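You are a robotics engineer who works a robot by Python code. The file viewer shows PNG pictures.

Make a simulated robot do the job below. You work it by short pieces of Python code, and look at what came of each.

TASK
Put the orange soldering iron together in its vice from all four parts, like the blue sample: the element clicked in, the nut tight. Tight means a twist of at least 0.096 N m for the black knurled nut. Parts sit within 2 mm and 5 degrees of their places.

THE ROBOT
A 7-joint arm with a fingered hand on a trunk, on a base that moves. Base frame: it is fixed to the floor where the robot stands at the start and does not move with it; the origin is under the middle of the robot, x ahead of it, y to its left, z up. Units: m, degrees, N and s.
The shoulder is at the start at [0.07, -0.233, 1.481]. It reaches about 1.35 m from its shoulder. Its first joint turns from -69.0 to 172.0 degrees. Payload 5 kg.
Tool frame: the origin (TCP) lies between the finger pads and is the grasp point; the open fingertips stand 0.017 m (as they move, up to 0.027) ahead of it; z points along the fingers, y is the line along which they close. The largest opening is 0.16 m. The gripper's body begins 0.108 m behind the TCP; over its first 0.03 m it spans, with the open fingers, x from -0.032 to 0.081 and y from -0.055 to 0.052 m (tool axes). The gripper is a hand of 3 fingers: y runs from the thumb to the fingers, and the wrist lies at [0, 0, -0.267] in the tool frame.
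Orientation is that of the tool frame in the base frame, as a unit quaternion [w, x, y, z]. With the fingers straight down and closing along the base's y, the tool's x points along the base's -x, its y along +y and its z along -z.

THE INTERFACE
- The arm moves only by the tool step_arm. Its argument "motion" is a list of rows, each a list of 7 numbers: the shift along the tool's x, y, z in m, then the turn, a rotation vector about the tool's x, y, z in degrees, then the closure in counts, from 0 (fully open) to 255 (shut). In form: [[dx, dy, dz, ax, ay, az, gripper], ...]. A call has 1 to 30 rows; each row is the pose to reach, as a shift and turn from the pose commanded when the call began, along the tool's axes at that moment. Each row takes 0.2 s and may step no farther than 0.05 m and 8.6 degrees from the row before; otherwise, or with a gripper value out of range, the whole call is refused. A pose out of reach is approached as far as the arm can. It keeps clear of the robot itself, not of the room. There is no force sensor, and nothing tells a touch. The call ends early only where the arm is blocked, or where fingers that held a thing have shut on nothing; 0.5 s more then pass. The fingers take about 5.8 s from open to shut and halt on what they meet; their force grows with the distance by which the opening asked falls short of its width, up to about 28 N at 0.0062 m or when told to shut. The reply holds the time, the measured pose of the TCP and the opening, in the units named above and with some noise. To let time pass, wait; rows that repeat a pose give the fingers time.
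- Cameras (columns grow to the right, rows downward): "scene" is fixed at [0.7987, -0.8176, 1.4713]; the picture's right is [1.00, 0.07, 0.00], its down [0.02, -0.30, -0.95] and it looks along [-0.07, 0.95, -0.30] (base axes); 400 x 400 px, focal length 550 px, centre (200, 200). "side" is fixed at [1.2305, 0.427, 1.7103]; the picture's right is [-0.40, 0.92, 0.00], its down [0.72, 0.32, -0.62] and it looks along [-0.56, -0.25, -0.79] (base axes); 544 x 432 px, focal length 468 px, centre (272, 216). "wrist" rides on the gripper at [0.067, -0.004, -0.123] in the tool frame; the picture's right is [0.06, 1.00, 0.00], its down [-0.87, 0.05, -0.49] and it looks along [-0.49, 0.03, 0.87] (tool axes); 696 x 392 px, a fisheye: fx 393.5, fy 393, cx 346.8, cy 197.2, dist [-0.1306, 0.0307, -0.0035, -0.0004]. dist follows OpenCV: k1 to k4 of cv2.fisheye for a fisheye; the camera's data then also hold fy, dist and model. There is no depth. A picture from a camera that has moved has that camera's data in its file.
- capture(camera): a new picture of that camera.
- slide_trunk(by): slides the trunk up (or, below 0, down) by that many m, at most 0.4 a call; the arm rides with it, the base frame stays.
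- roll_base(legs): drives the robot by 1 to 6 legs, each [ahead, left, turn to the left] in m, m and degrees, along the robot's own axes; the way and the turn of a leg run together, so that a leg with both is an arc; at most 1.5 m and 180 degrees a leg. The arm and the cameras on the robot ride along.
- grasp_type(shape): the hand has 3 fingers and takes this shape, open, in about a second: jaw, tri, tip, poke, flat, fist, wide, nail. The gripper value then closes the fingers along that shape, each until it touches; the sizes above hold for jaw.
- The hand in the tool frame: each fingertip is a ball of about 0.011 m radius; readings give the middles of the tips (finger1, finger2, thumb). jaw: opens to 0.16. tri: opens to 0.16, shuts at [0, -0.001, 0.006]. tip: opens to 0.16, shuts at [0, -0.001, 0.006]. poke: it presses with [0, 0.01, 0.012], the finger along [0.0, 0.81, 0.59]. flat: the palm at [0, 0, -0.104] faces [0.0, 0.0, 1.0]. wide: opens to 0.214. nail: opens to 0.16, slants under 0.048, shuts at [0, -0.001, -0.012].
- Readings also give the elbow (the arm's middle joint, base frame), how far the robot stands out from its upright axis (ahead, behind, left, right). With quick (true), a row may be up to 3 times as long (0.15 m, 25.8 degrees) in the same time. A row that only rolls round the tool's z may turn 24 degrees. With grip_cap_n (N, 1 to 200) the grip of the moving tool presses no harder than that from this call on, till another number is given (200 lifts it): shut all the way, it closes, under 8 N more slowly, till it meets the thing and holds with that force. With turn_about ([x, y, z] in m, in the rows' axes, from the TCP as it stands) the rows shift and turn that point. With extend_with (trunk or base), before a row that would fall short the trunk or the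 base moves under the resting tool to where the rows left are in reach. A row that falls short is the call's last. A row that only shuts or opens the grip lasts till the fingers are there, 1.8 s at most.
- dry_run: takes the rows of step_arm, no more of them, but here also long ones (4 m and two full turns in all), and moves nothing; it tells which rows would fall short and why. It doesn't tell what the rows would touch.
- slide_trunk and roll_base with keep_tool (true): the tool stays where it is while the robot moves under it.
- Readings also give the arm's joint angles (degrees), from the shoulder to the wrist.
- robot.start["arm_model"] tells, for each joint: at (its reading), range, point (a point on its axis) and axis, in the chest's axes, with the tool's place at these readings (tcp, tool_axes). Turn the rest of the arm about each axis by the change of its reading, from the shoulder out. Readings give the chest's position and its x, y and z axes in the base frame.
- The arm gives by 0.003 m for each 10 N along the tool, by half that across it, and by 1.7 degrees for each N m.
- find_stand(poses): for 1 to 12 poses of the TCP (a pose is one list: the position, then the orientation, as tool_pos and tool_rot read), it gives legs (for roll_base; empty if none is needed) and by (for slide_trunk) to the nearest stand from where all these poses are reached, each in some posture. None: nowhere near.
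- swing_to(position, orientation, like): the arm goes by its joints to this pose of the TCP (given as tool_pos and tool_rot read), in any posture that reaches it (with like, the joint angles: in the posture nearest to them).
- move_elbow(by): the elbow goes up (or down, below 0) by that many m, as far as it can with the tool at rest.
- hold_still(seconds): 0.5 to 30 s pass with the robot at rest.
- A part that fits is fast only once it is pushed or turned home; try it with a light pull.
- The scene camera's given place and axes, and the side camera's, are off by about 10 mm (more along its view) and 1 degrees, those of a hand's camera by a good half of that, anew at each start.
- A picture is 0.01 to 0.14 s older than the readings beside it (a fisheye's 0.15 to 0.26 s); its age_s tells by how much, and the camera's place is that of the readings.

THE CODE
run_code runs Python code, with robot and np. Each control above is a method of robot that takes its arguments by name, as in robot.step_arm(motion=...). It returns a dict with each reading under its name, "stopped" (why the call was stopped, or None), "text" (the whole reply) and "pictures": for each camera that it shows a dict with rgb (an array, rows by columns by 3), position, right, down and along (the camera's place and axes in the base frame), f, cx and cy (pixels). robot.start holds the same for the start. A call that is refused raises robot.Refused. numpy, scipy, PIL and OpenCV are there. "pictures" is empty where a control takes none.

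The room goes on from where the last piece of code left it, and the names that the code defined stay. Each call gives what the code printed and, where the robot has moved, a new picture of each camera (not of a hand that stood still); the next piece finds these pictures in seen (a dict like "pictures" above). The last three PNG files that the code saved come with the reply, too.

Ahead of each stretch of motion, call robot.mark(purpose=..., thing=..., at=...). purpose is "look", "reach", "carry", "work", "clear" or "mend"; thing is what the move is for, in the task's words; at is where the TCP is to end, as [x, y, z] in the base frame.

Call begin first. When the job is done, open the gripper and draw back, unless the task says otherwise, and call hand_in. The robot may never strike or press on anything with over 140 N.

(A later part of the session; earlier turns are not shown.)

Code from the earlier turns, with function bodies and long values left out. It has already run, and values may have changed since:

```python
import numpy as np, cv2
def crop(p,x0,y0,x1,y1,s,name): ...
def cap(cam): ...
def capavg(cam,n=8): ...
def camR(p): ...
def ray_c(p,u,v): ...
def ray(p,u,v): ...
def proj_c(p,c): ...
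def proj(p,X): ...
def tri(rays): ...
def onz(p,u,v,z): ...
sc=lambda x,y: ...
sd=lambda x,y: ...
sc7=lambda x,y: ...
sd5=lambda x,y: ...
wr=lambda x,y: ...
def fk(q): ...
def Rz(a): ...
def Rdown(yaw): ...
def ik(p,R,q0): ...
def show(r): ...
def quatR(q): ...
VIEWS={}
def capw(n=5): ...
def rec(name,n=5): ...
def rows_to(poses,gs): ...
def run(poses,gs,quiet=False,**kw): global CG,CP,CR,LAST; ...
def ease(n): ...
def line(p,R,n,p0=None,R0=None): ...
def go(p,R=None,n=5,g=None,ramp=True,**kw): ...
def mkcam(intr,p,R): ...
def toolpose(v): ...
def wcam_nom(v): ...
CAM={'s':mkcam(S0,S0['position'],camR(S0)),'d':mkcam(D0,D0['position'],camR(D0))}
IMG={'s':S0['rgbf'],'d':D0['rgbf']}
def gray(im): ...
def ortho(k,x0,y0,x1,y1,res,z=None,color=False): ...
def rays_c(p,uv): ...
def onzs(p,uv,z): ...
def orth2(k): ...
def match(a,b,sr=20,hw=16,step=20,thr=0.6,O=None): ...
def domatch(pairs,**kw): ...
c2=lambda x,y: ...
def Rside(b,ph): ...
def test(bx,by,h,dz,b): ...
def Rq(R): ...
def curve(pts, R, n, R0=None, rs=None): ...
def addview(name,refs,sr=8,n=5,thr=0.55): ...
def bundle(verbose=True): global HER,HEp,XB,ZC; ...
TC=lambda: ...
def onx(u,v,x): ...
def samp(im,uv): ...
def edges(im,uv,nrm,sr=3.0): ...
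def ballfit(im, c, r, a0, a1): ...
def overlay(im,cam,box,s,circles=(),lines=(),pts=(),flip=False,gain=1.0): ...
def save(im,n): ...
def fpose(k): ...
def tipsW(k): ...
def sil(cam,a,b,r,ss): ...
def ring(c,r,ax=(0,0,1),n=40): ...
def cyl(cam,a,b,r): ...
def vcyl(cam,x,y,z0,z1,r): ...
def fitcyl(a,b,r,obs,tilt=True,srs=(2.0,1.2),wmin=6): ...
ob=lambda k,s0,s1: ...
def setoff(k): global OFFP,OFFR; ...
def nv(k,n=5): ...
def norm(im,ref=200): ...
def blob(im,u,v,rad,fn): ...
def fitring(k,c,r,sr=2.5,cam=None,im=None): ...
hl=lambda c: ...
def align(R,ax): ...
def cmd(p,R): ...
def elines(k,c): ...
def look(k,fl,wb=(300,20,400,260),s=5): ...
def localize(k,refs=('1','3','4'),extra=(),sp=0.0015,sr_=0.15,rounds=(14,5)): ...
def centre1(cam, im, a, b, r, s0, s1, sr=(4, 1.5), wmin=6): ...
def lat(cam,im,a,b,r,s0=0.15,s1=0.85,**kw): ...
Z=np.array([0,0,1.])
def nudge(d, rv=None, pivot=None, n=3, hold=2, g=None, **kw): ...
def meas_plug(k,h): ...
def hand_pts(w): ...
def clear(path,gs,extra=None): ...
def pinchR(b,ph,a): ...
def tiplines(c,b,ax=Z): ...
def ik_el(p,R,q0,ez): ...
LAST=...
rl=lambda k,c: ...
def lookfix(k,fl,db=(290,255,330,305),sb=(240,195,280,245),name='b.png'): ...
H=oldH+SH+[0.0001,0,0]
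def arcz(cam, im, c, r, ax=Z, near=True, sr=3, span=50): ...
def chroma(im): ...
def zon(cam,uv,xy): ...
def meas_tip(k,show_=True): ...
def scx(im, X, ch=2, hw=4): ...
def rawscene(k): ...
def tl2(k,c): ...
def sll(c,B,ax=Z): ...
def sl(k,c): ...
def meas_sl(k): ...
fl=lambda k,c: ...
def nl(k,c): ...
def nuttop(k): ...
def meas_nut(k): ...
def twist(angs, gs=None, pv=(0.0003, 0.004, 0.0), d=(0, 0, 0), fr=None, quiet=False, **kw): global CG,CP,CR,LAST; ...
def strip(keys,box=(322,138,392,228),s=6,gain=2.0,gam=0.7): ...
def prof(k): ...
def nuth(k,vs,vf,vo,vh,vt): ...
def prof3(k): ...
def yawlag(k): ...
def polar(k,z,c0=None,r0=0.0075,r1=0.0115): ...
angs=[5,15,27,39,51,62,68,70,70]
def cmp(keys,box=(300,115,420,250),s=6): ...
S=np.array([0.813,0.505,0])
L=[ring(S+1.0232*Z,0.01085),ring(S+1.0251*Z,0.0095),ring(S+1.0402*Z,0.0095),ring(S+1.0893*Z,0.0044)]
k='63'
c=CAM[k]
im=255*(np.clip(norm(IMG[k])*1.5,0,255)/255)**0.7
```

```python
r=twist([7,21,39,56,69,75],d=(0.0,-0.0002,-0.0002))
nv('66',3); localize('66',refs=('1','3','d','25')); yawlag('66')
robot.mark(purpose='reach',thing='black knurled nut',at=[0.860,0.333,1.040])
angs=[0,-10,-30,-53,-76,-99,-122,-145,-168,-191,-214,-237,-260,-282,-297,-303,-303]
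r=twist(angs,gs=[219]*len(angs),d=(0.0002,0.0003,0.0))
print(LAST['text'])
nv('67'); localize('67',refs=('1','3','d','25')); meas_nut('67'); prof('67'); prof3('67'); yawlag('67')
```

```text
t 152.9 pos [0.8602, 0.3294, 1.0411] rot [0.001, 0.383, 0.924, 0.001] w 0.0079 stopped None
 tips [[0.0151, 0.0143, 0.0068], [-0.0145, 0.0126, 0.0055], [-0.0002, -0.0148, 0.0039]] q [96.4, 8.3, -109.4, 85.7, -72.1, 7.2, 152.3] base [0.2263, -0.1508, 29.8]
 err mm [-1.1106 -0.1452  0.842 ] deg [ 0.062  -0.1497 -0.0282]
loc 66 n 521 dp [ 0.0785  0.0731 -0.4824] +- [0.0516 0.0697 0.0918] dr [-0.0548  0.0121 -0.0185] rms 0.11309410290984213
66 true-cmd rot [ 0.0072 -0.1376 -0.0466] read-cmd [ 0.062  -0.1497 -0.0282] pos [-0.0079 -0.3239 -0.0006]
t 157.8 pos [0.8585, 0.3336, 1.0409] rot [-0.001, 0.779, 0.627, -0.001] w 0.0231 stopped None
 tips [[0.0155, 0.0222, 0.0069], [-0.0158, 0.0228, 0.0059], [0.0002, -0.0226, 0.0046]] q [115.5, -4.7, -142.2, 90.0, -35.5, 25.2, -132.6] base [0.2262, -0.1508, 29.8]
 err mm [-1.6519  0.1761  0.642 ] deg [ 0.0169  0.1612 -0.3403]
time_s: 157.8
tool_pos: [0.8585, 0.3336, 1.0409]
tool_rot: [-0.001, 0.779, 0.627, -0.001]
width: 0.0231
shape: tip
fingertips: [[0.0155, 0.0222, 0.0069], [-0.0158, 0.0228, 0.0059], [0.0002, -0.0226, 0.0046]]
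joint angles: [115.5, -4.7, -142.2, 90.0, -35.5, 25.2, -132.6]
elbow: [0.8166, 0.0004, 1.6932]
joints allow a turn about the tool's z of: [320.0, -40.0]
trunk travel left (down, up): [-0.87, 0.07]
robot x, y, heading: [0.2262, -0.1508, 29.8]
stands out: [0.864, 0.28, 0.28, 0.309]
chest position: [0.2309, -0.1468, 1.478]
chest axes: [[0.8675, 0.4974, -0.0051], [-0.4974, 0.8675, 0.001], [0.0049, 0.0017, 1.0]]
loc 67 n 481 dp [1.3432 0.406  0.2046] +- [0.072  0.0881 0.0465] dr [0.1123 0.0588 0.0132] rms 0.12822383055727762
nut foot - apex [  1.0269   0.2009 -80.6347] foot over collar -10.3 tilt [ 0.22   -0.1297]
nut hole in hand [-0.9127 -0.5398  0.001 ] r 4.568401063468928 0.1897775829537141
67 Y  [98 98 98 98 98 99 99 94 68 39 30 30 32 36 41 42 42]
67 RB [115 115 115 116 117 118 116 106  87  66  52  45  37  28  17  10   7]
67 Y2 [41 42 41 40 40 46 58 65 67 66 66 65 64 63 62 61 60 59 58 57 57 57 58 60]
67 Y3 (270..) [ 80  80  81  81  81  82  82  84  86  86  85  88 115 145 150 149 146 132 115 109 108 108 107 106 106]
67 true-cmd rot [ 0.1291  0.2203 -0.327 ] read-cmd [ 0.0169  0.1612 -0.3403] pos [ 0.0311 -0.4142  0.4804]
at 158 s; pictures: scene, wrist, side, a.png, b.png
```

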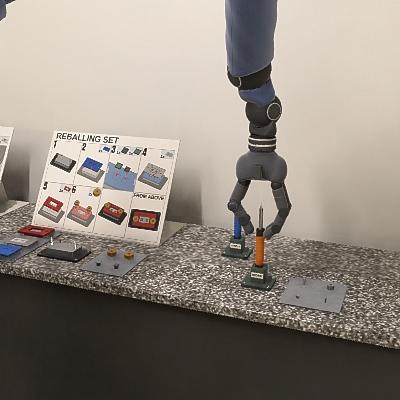

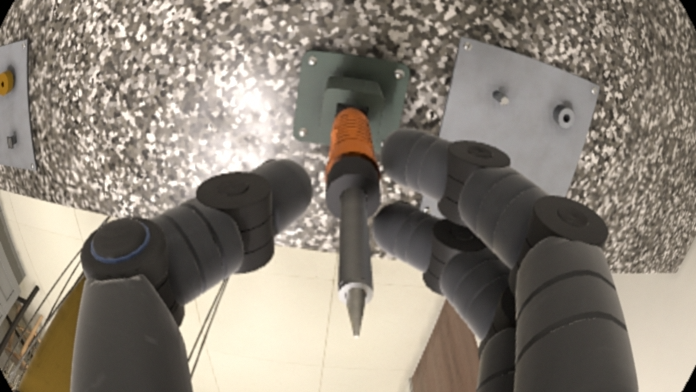

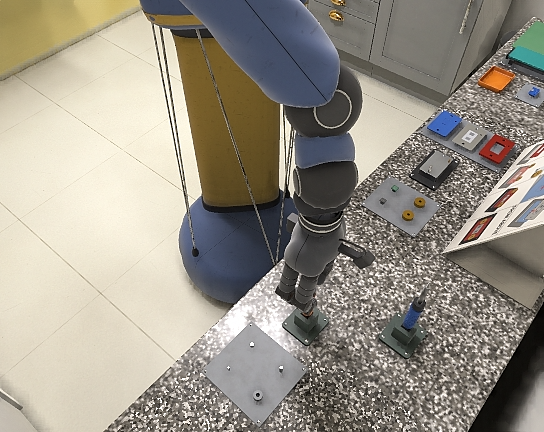

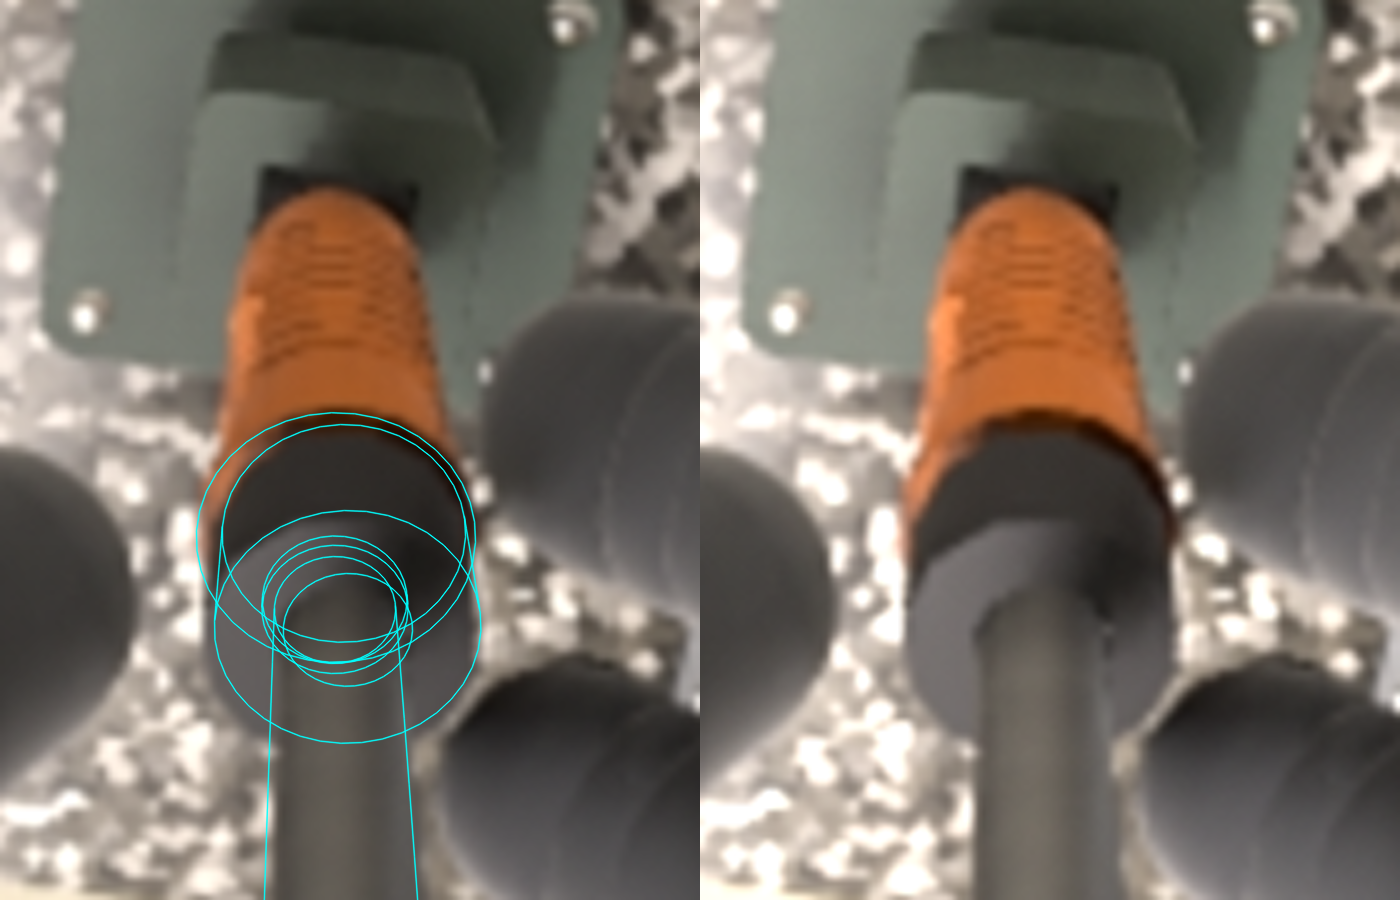

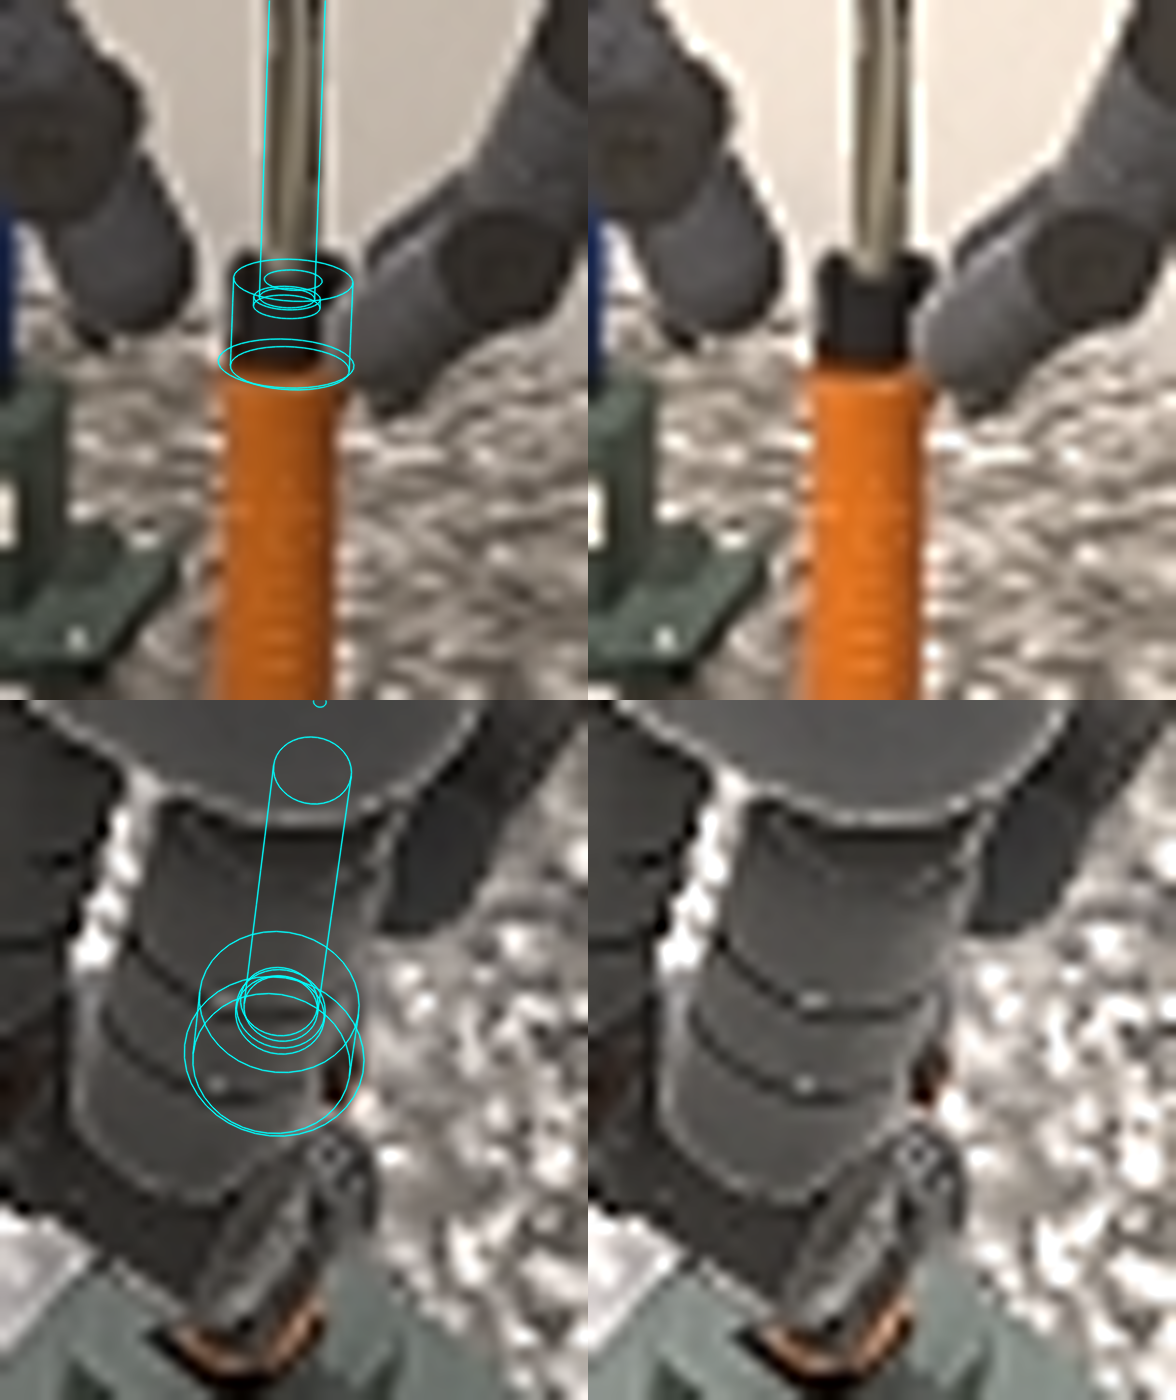

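```python
nuth('67',151.1,155.9,173.6,187.0,282.4)
def phase(k,ztop,N=12,draw=None,opened=False):
    c=CAM[k]; p,R=fpose(k); im=255*(np.clip(norm(IMG[k])*1.5,0,255)/255)**0.7; im=im.astype(np.float32)
    ex=R[:,0]*[1,1,0]; ey=R[:,1]*[1,1,0]; c0=p+R@np.array([0.0,0.004,0])
    segs=[(ztop-0.0151,-62,55 if opened else -2),(ztop,-58,-5),(ztop,60,92),(ztop,-145,-120)]
    out=[]
    for z,a0,a1 in segs:
        a=np.radians(np.arange(a0,a1,1.5)); d=np.outer(np.cos(a),ex)+np.outer(np.sin(a),ey); cc=np.array([c0[0],c0[1],z])
        rr=np.arange(0.0080,0.01105,0.00005); P=cc+rr[None,:,None]*d[:,None,:]
        S=samp(im,proj(c,P.reshape(-1,3)).reshape(len(a),len(rr),2))
        out.append((np.degrees(a),rr,S))
    return out
def pstrip(k,ztop):
    A=polar(k,ztop-0.0151,r0=0.008,r1=0.011)[:,400:1000]; B=polar(k,ztop,r0=0.008,r1=0.011)[:,100:1300]
    return cv2.resize(np.hstack([A,B]),None,fx=1,fy=1)
save(np.vstack([pstrip(k,z) for k,z in [('63',1.0403),('64',1.040),('65',1.0398),('66',1.0395),('67',1.0395)]]),'a.png')
cmp(['63','64','65','66','67'],box=(322,140,392,225),s=5)
```

```text
67 foot 1.0244 top(outer) 1.0396 top(hole) 1.0401 axis off 0.3542725325155205 0.7859632011631978
at 158 s; pictures: a.png, b.png
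```

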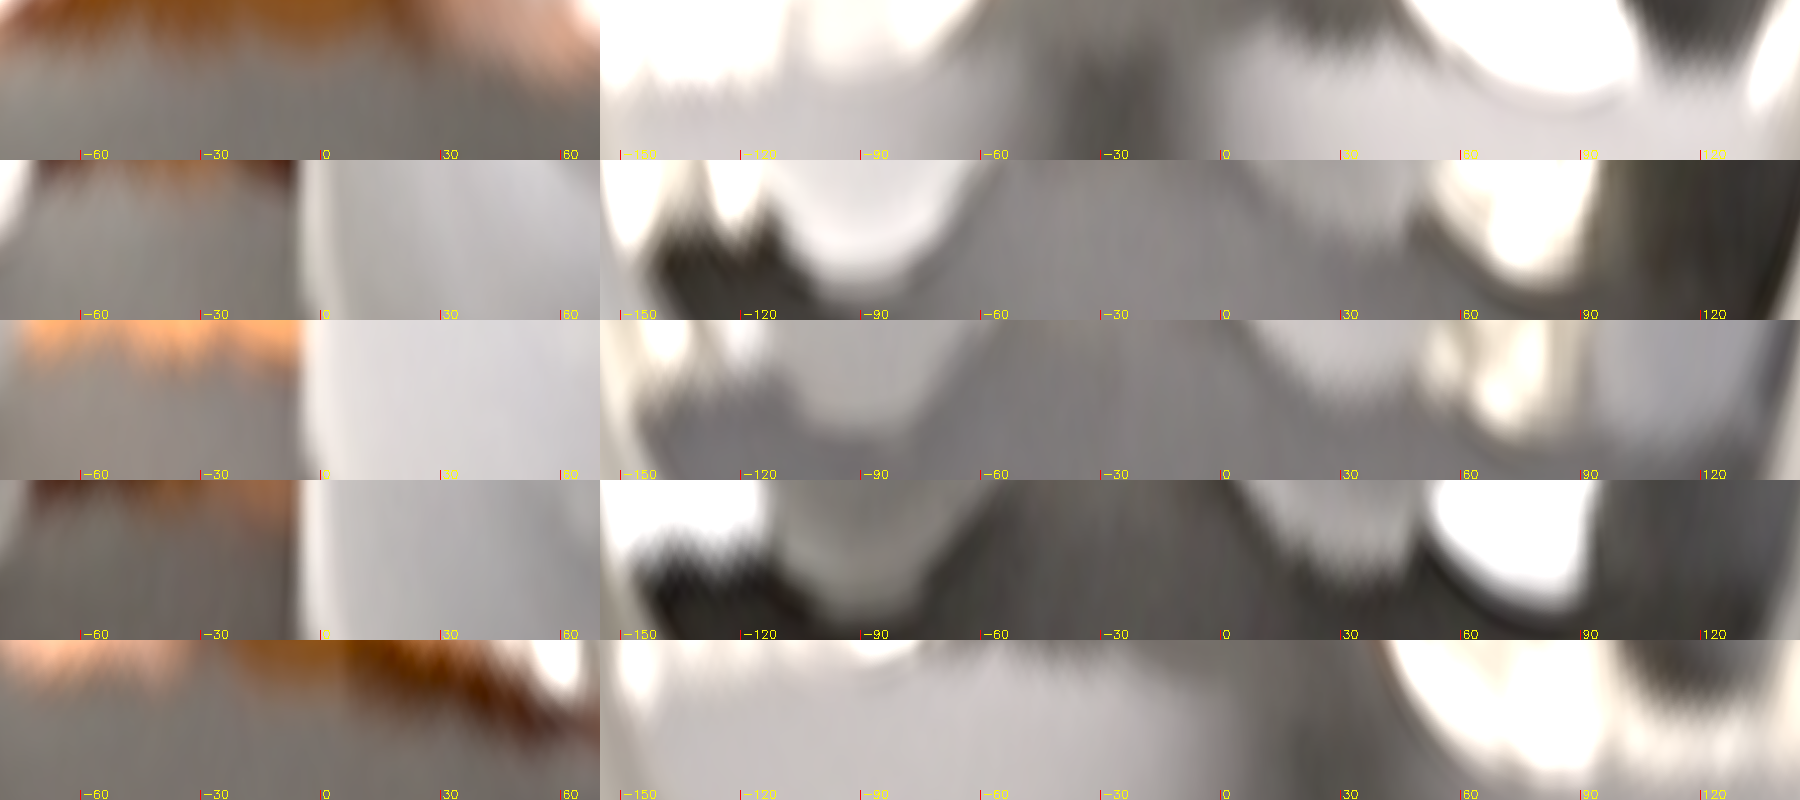

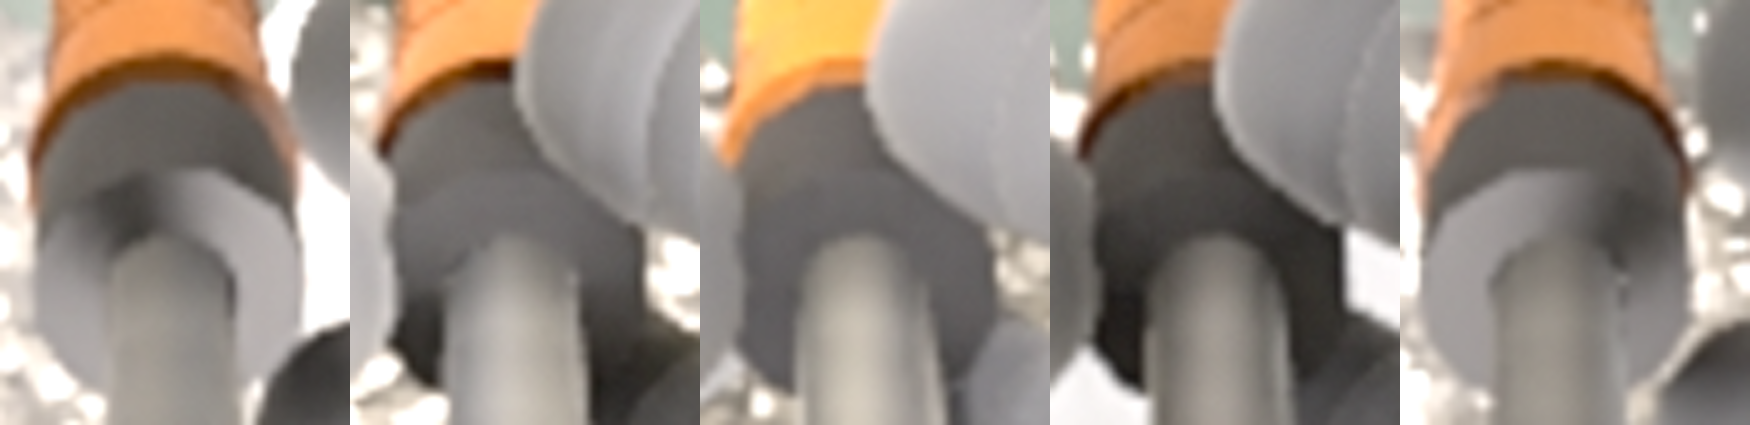

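```python
robot.mark(purpose='work',thing='black knurled nut',at=[0.867,0.334,1.040])
angs=[0,0,7,21,40,60,80,100,119,136,150,160,165,165]
r=twist(angs,gs=[255]*len(angs),d=(-0.0002,0.0,-0.0005),grip_cap_n=10)
nv('68'); localize('68',refs=('1','3','d','25')); meas_nut('68'); prof('68'); prof3('68'); yawlag('68')
def pcmp(kz): save(np.vstack([polar(k,z-0.0151,r0=0.0085,r1=0.012)[:,360:800] for k,z in kz]),'c.png')
pcmp([('65',1.0398),('67',1.0395),('68',1.039)]); cmp(['64','68'])
```

```text
t 161.7 pos [0.8683, 0.3334, 1.0403] rot [0.001, 0.725, -0.688, -0.001] w 0.0077 stopped None
 tips [[0.0143, 0.0125, 0.0056], [-0.0145, 0.0135, 0.005], [0.0002, -0.0146, 0.0047]] q [97.7, 7.6, -111.8, 84.6, -69.9, 9.2, 14.1] base [0.2262, -0.1508, 29.8]
 err mm [0.3943 0.0053 0.542 ] deg [-0.0042  0.1621 -0.0001]
loc 68 n 724 dp [-1.2981  0.3933 -0.3144] +- [0.0566 0.0453 0.0531] dr [ 0.0364 -0.3197  0.3591] rms 0.17181298908650802
nut foot - apex [ -0.0426   1.7009 -81.7466] foot over collar -11.4 tilt [-0.1575 -0.0322]
nut hole in hand [-0.6929  0.0447  0.0002] r 4.253877779630993 0.23931588998869766
68 Y  [124 122 121 120 119 119 119 119 117 105  67  35  29  32  35  38  41]
68 RB [152 149 146 145 144 144 144 143 135 117  88  61  45  36  28  19  12]
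68 Y2 [40 42 43 44 44 44 44 47 52 54 54 55 55 54 53 54 55 55 55 55 56 60 66 69]
68 Y3 (270..) [132 129 128 129 130 131 131 133 134 134 135 136 137 138 139 144 150 153 154 154 155 157 157 158 158]
68 true-cmd rot [ 0.0317 -0.1576  0.3591] read-cmd [-0.0042  0.1621 -0.0001] pos [-1.5008  1.2665 -0.1362]
at 162 s; pictures: scene, wrist, side, a.png, c.png, b.png
```

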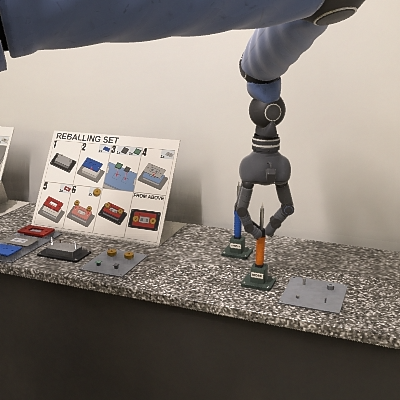

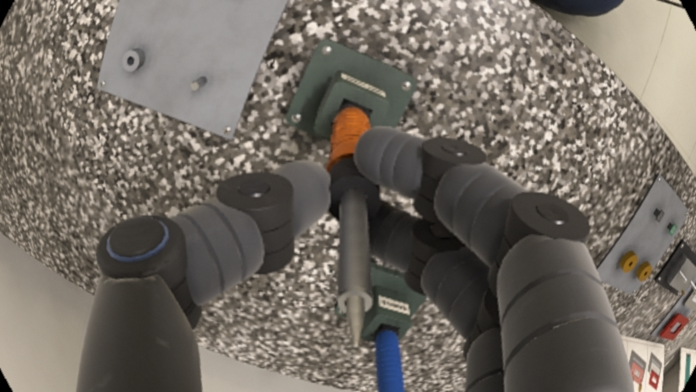

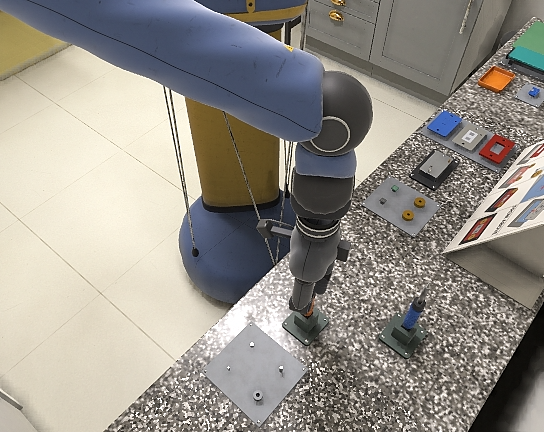

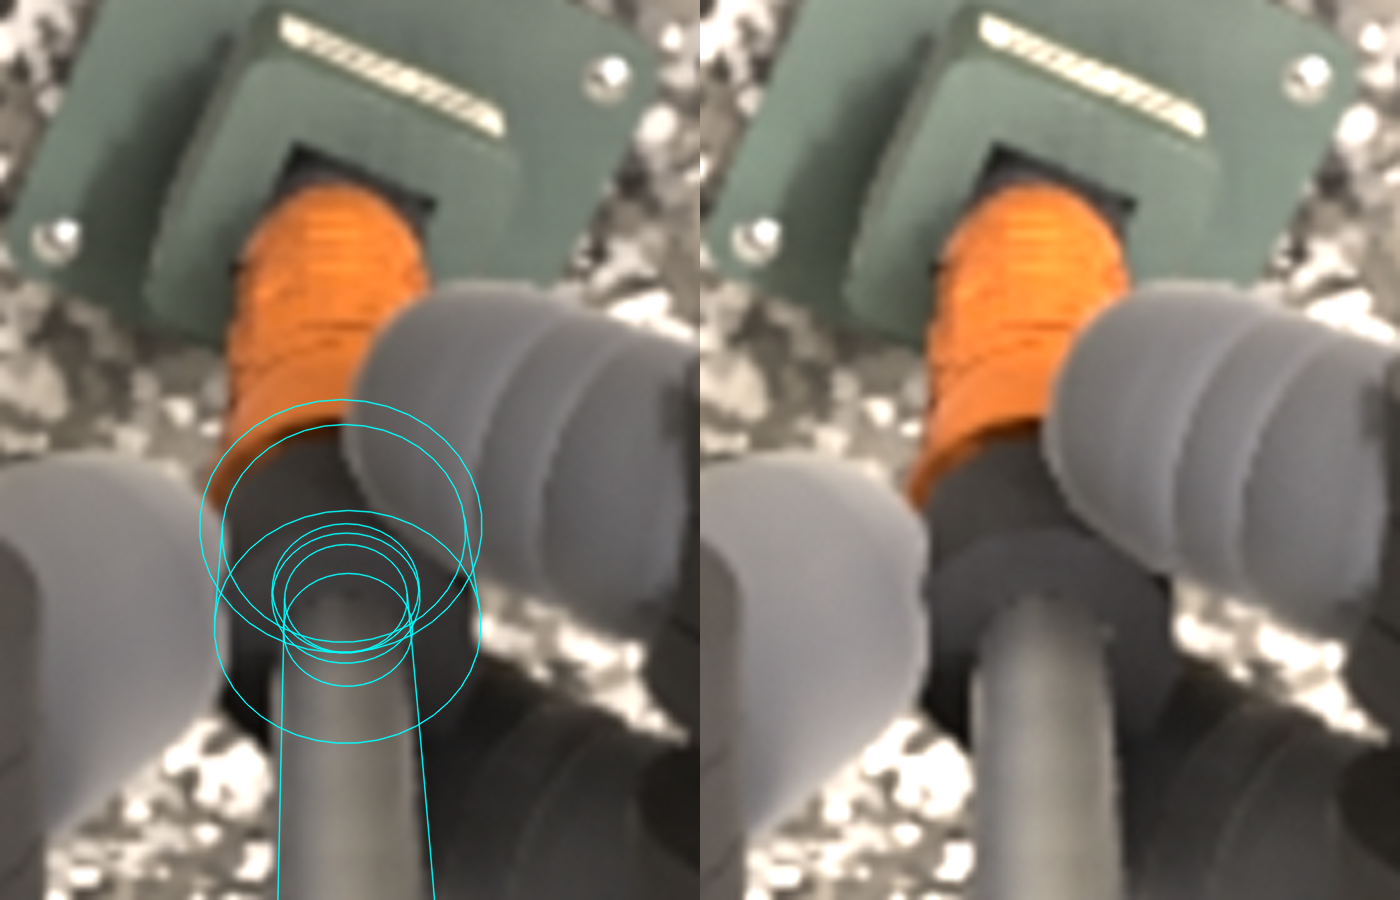

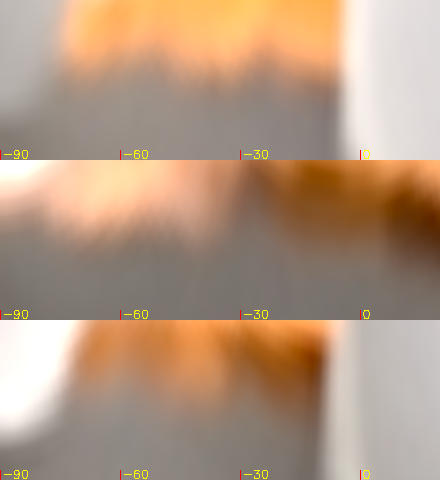

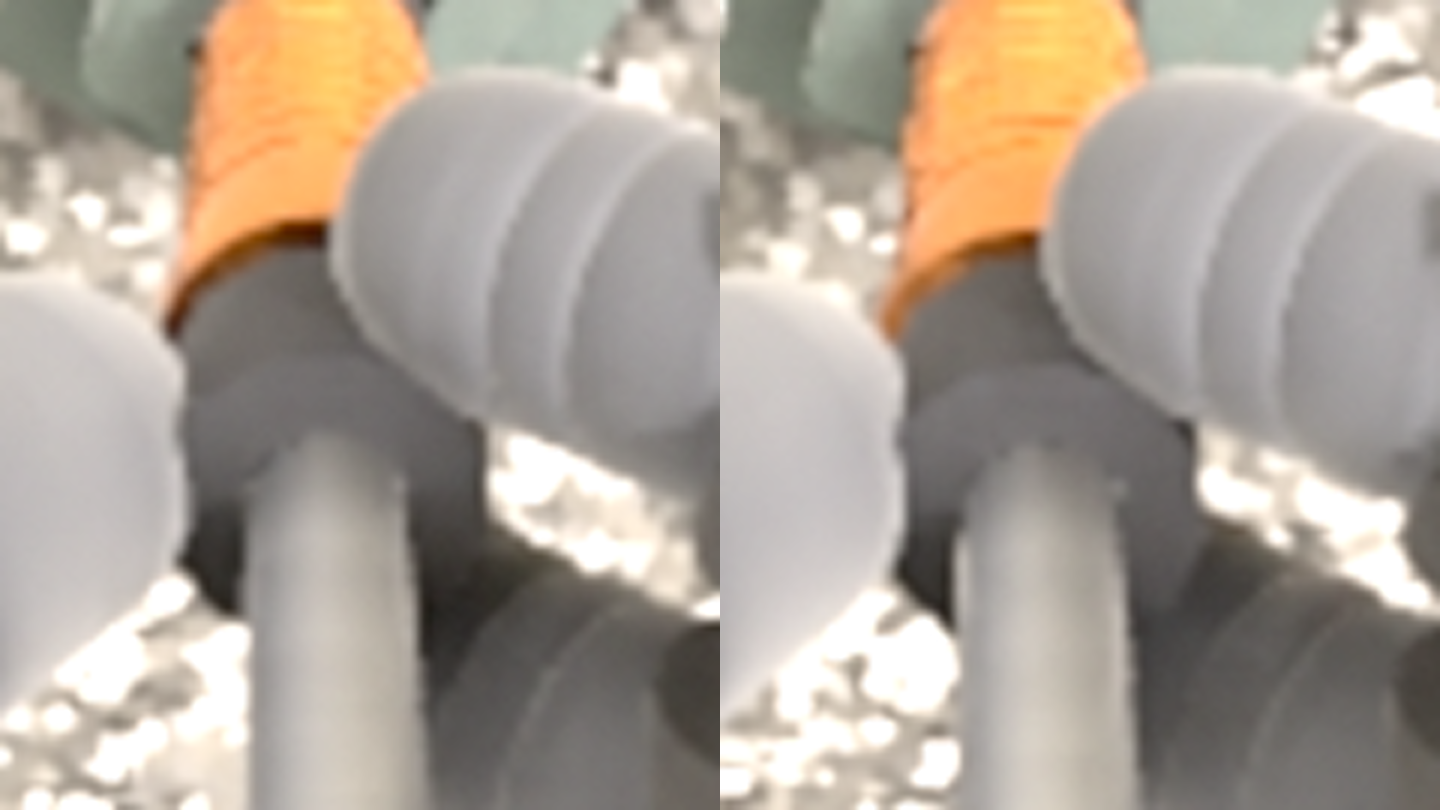

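```python
nuth('68',152.9,157.0,175.4,189.3,285.6)
r=twist([4,12,22,32,40,45,45],d=(0.0002,-0.0005,-0.0001))
nv('69'); localize('69',refs=('1','3','d','25')); meas_nut('69'); prof('69'); prof3('69'); yawlag('69')
pcmp([('65',1.0398),('67',1.0395),('68',1.039),('69',1.039)]); cmp(['68','69'])
```

```text
68 foot 1.0237 top(outer) 1.0395 top(hole) 1.0402 axis off -1.4626560592946314 -1.2881236727229073
t 163.4 pos [0.8676, 0.3306, 1.0393] rot [-0.003, -0.405, 0.914, -0.002] w 0.0078 stopped None
 tips [[0.0143, 0.0125, 0.0056], [-0.0145, 0.0135, 0.005], [0.0003, -0.0154, 0.0037]] q [98.0, 7.5, -112.4, 84.8, -69.6, 9.9, 59.4] base [0.2262, -0.1508, 29.8]
 err mm [ 0.2998  0.6678 -0.358 ] deg [-0.3493  0.2209 -0.203 ]
loc 69 n 846 dp [-0.8663 -0.7312  0.066 ] +- [0.0471 0.0422 0.0457] dr [ 0.2693 -0.0987  0.3193] rms 0.12740339480392
nut foot - apex [  1.0801   0.7021 -82.3532] foot over collar -12.0 tilt [0.1216 0.0805]
nut hole in hand [-0.8302  0.0471 -0.002 ] r 4.4789128230857465 0.2979947891709916
69 Y  [157 157 157 159 159 160 161 163 164 158 135 115 104 100  95  76  58]
69 RB [201 202 203 204 205 206 208 210 207 195 175 152 134 117  92  60  31]
69 Y2 [53 54 53 53 53 53 52 55 58 59 57 57 56 56 55 55 54 54 53 53 56 65 74 79]
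69 Y3 (270..) [128 127 128 128 128 129 129 130 130 131 131 132 132 133 135 137 137 137 142 161 179 190 192 186 172]
69 true-cmd rot [-0.0804  0.1217  0.1165] read-cmd [-0.3493  0.2209 -0.203 ] pos [-0.3722  0.9717 -0.6565]
at 163 s; pictures: scene, wrist, side, a.png, c.png, b.png
```

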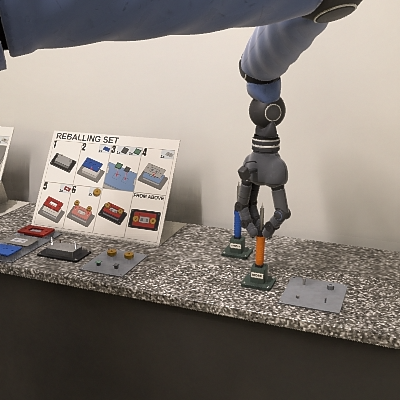

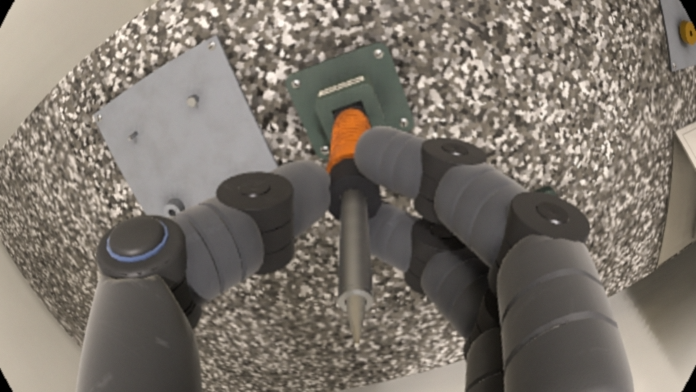

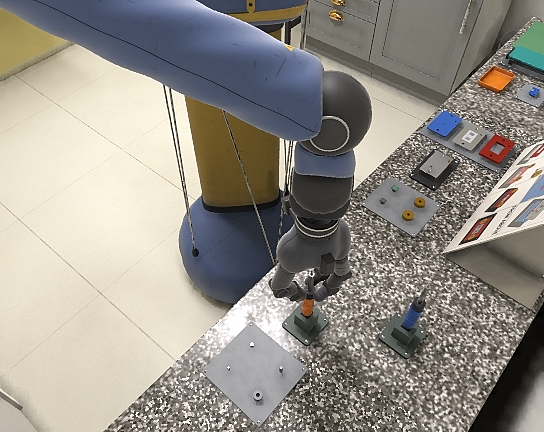

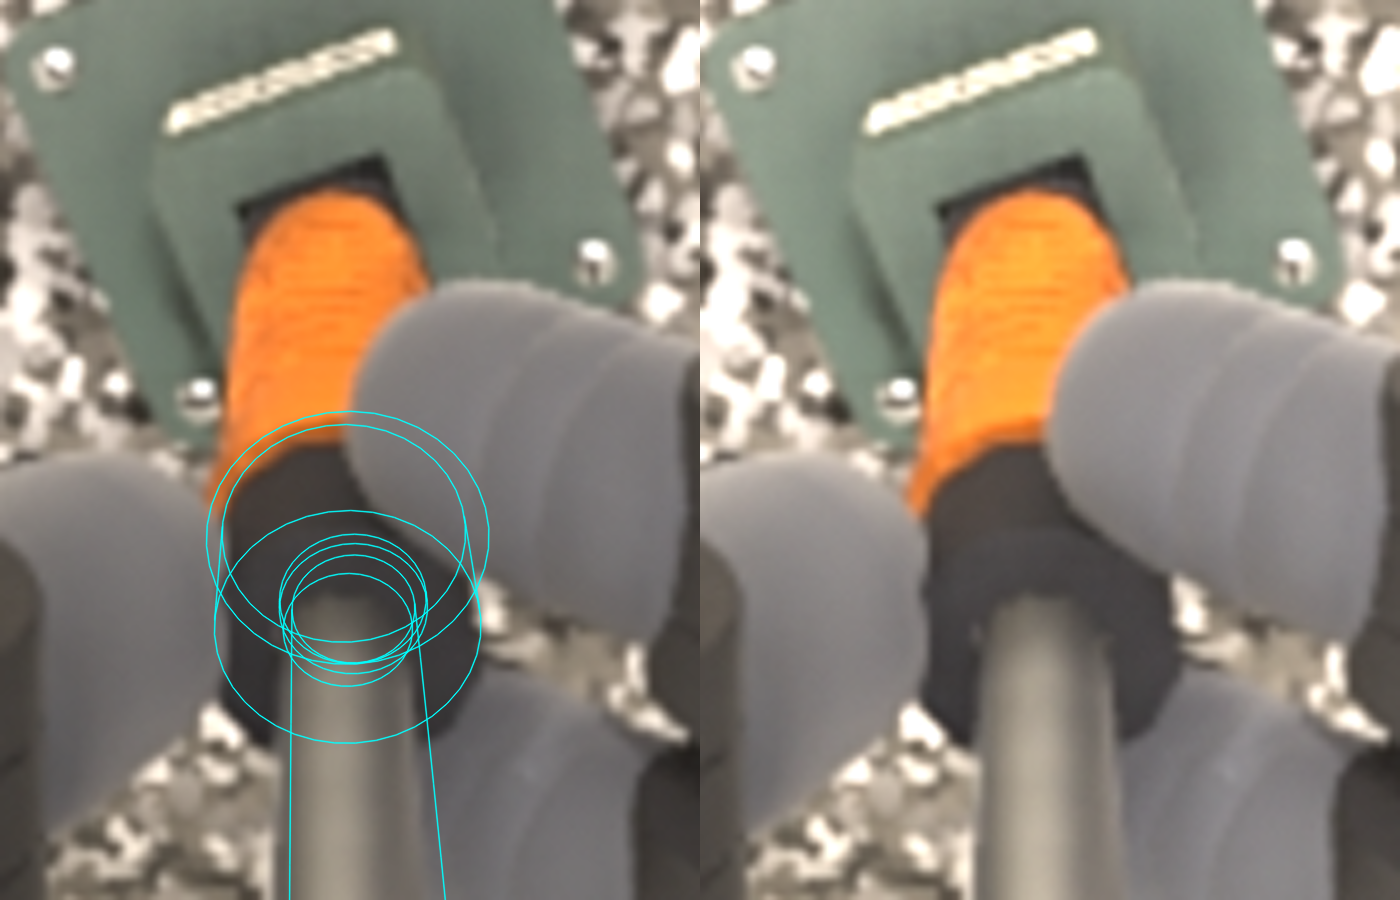

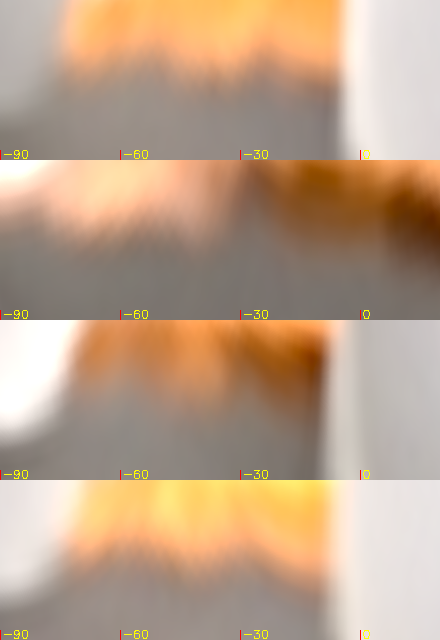

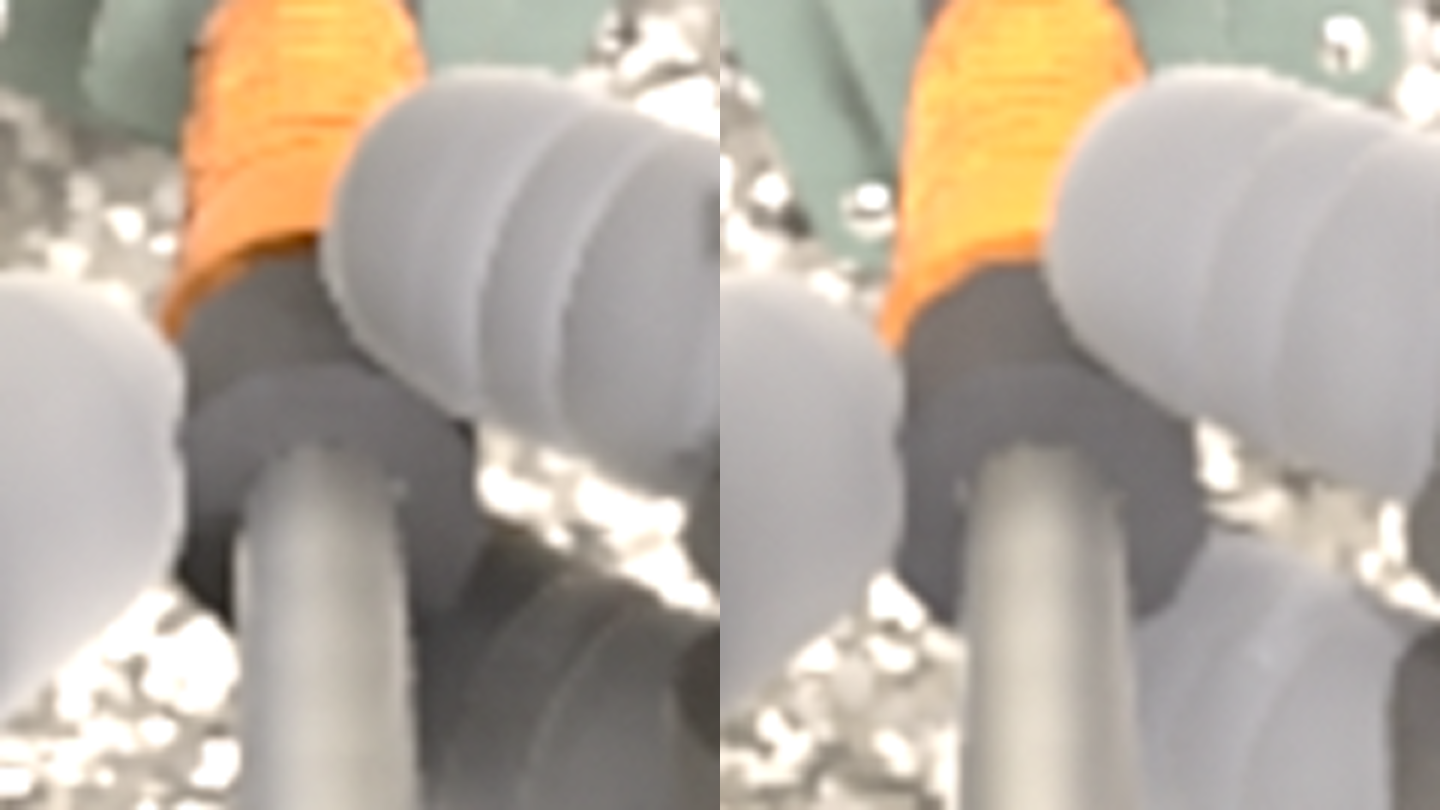

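```python
nuth('69',153.2,158.0,175.2,189.1,288.5)
ks=['58','59','61','62','63','65','66','69']
save(np.hstack([overlay(VIEWS[k]['d']['rgbf'],CAM['d'],(298,284,320,326),10,gain=1.3) for k in ks]),'a.png')
def sock(k,z=0.955,h=0.02):
    c=CAM[k]; g=np.linspace(-h,h,330); P=np.stack(np.meshgrid(g,-g),-1); P=np.concatenate([P+H[:2],np.full(P.shape[:2]+(1,),z)],-1)
    uv=proj(c,P.reshape(-1,3)).reshape(330,330,2)-0.5
    o=cv2.remap(norm(IMG[k]).astype(np.float32),uv[...,0].astype(np.float32),uv[...,1].astype(np.float32),cv2.INTER_CUBIC)
    return (255*(np.clip(o*1.5,0,255)/255)**0.7).astype(np.uint8)
save(np.vstack([np.hstack([sock(k) for k in ['58','61','64','65']]),np.hstack([sock(k) for k in ['66','67','68','69']])]),'b.png')
save(strip(['65','68','69'],box=(322,270,392,350),gain=1.0,gam=1,s=7),'c.png')
```

```text
69 foot 1.0243 top(outer) 1.0387 top(hole) 1.0395 axis off -0.6622218965939286 -1.586164073863472
at 163 s; pictures: a.png, b.png, c.png
```

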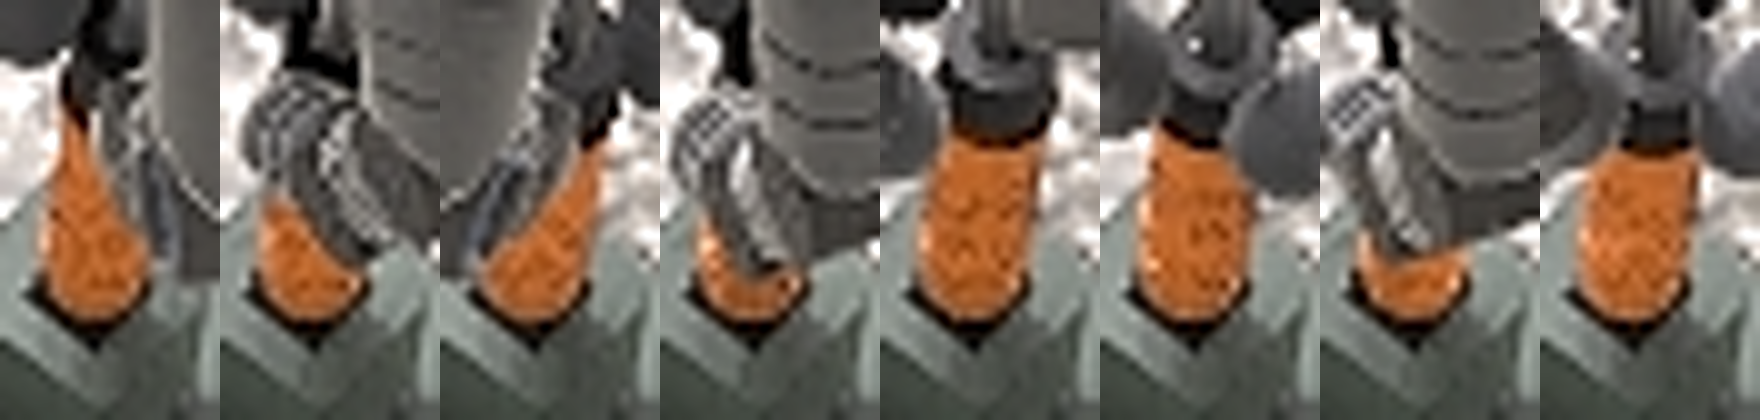

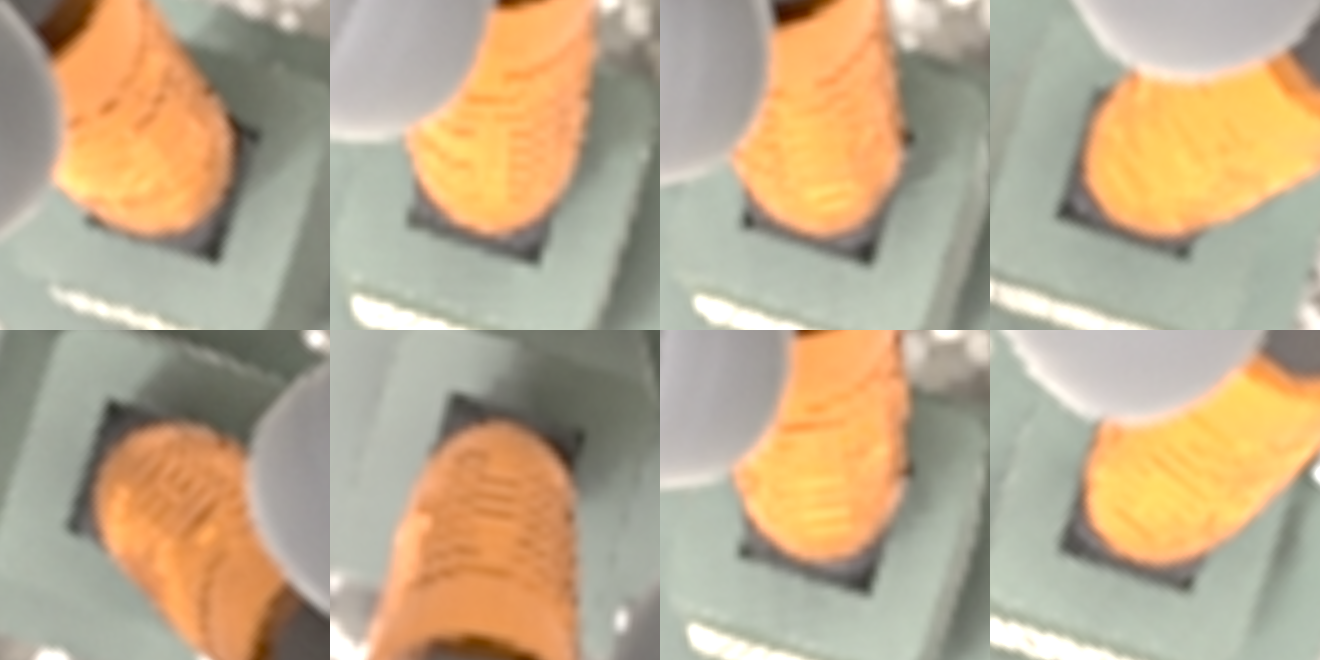

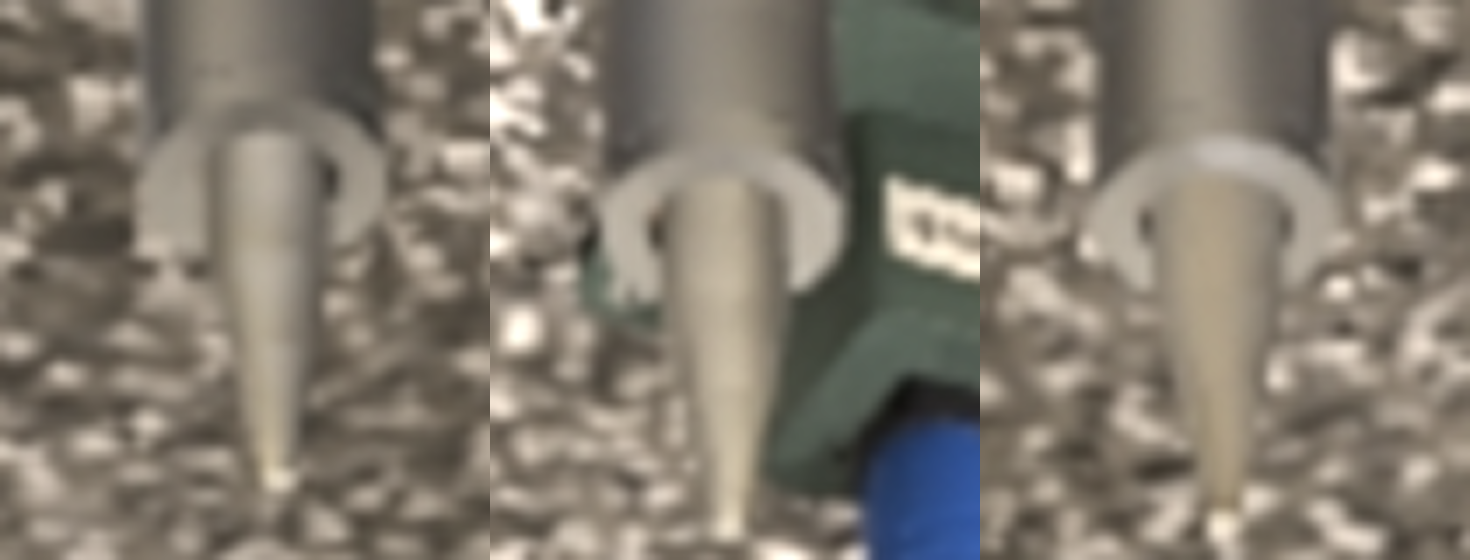

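```python
r=twist([4,13,25,37,49,61,70,75,75],d=(-0.0002,0,-0.0001))
nv('70'); localize('70',refs=('1','3','d','25')); meas_nut('70'); prof('70'); prof3('70'); yawlag('70')
pcmp([('67',1.0395),('68',1.039),('69',1.039),('70',1.039)]); cmp(['69','70'])
```

```text
t 165.3 pos [0.8618, 0.329, 1.0393] rot [0.0, 0.235, 0.972, 0.0] w 0.0078 stopped None
 tips [[0.0143, 0.0125, 0.0056], [-0.0145, 0.0135, 0.005], [0.0003, -0.0154, 0.0037]] q [97.8, 7.9, -111.7, 85.8, -69.9, 8.9, 135.1] base [0.2262, -0.1508, 29.8]
 err mm [-0.5782  0.3145 -0.258 ] deg [ 0.      0.     -0.1831]
loc 70 n 507 dp [-0.228  -0.0284  0.484 ] +- [0.0547 0.0683 0.0891] dr [0.0221 0.0721 1.8202] rms 0.1339212908481716
nut foot - apex [  1.0733   0.2032 -81.9382] foot over collar -11.6 tilt [ 0.0724 -0.021 ]
nut hole in hand [-0.2065  0.0044 -0.0003] r 4.784632816675459 0.21179935443883863
70 Y  [106 106 106 106 107 107 107 107 111 113 113 110 105  95  83  68  53]
70 RB [134 133 131 129 128 127 127 125 122 116 110 101  90  75  56  36  18]
70 Y2 [36 34 33 33 33 34 36 41 46 47 47 46 46 45 45 45 45 44 44 43 43 48 54 57]
70 Y3 (270..) [ 97  97  97  97  98  97  98  98  98  98  99  99 100 100 102 104 105 104 109 128 142 147 146 141 132]
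70 true-cmd rot [0.022  0.0721 1.637 ] read-cmd [ 0.      0.     -0.1831] pos [ 0.2417  0.3938 -0.1379]
at 165 s; pictures: scene, wrist, side, a.png, c.png, b.png
```

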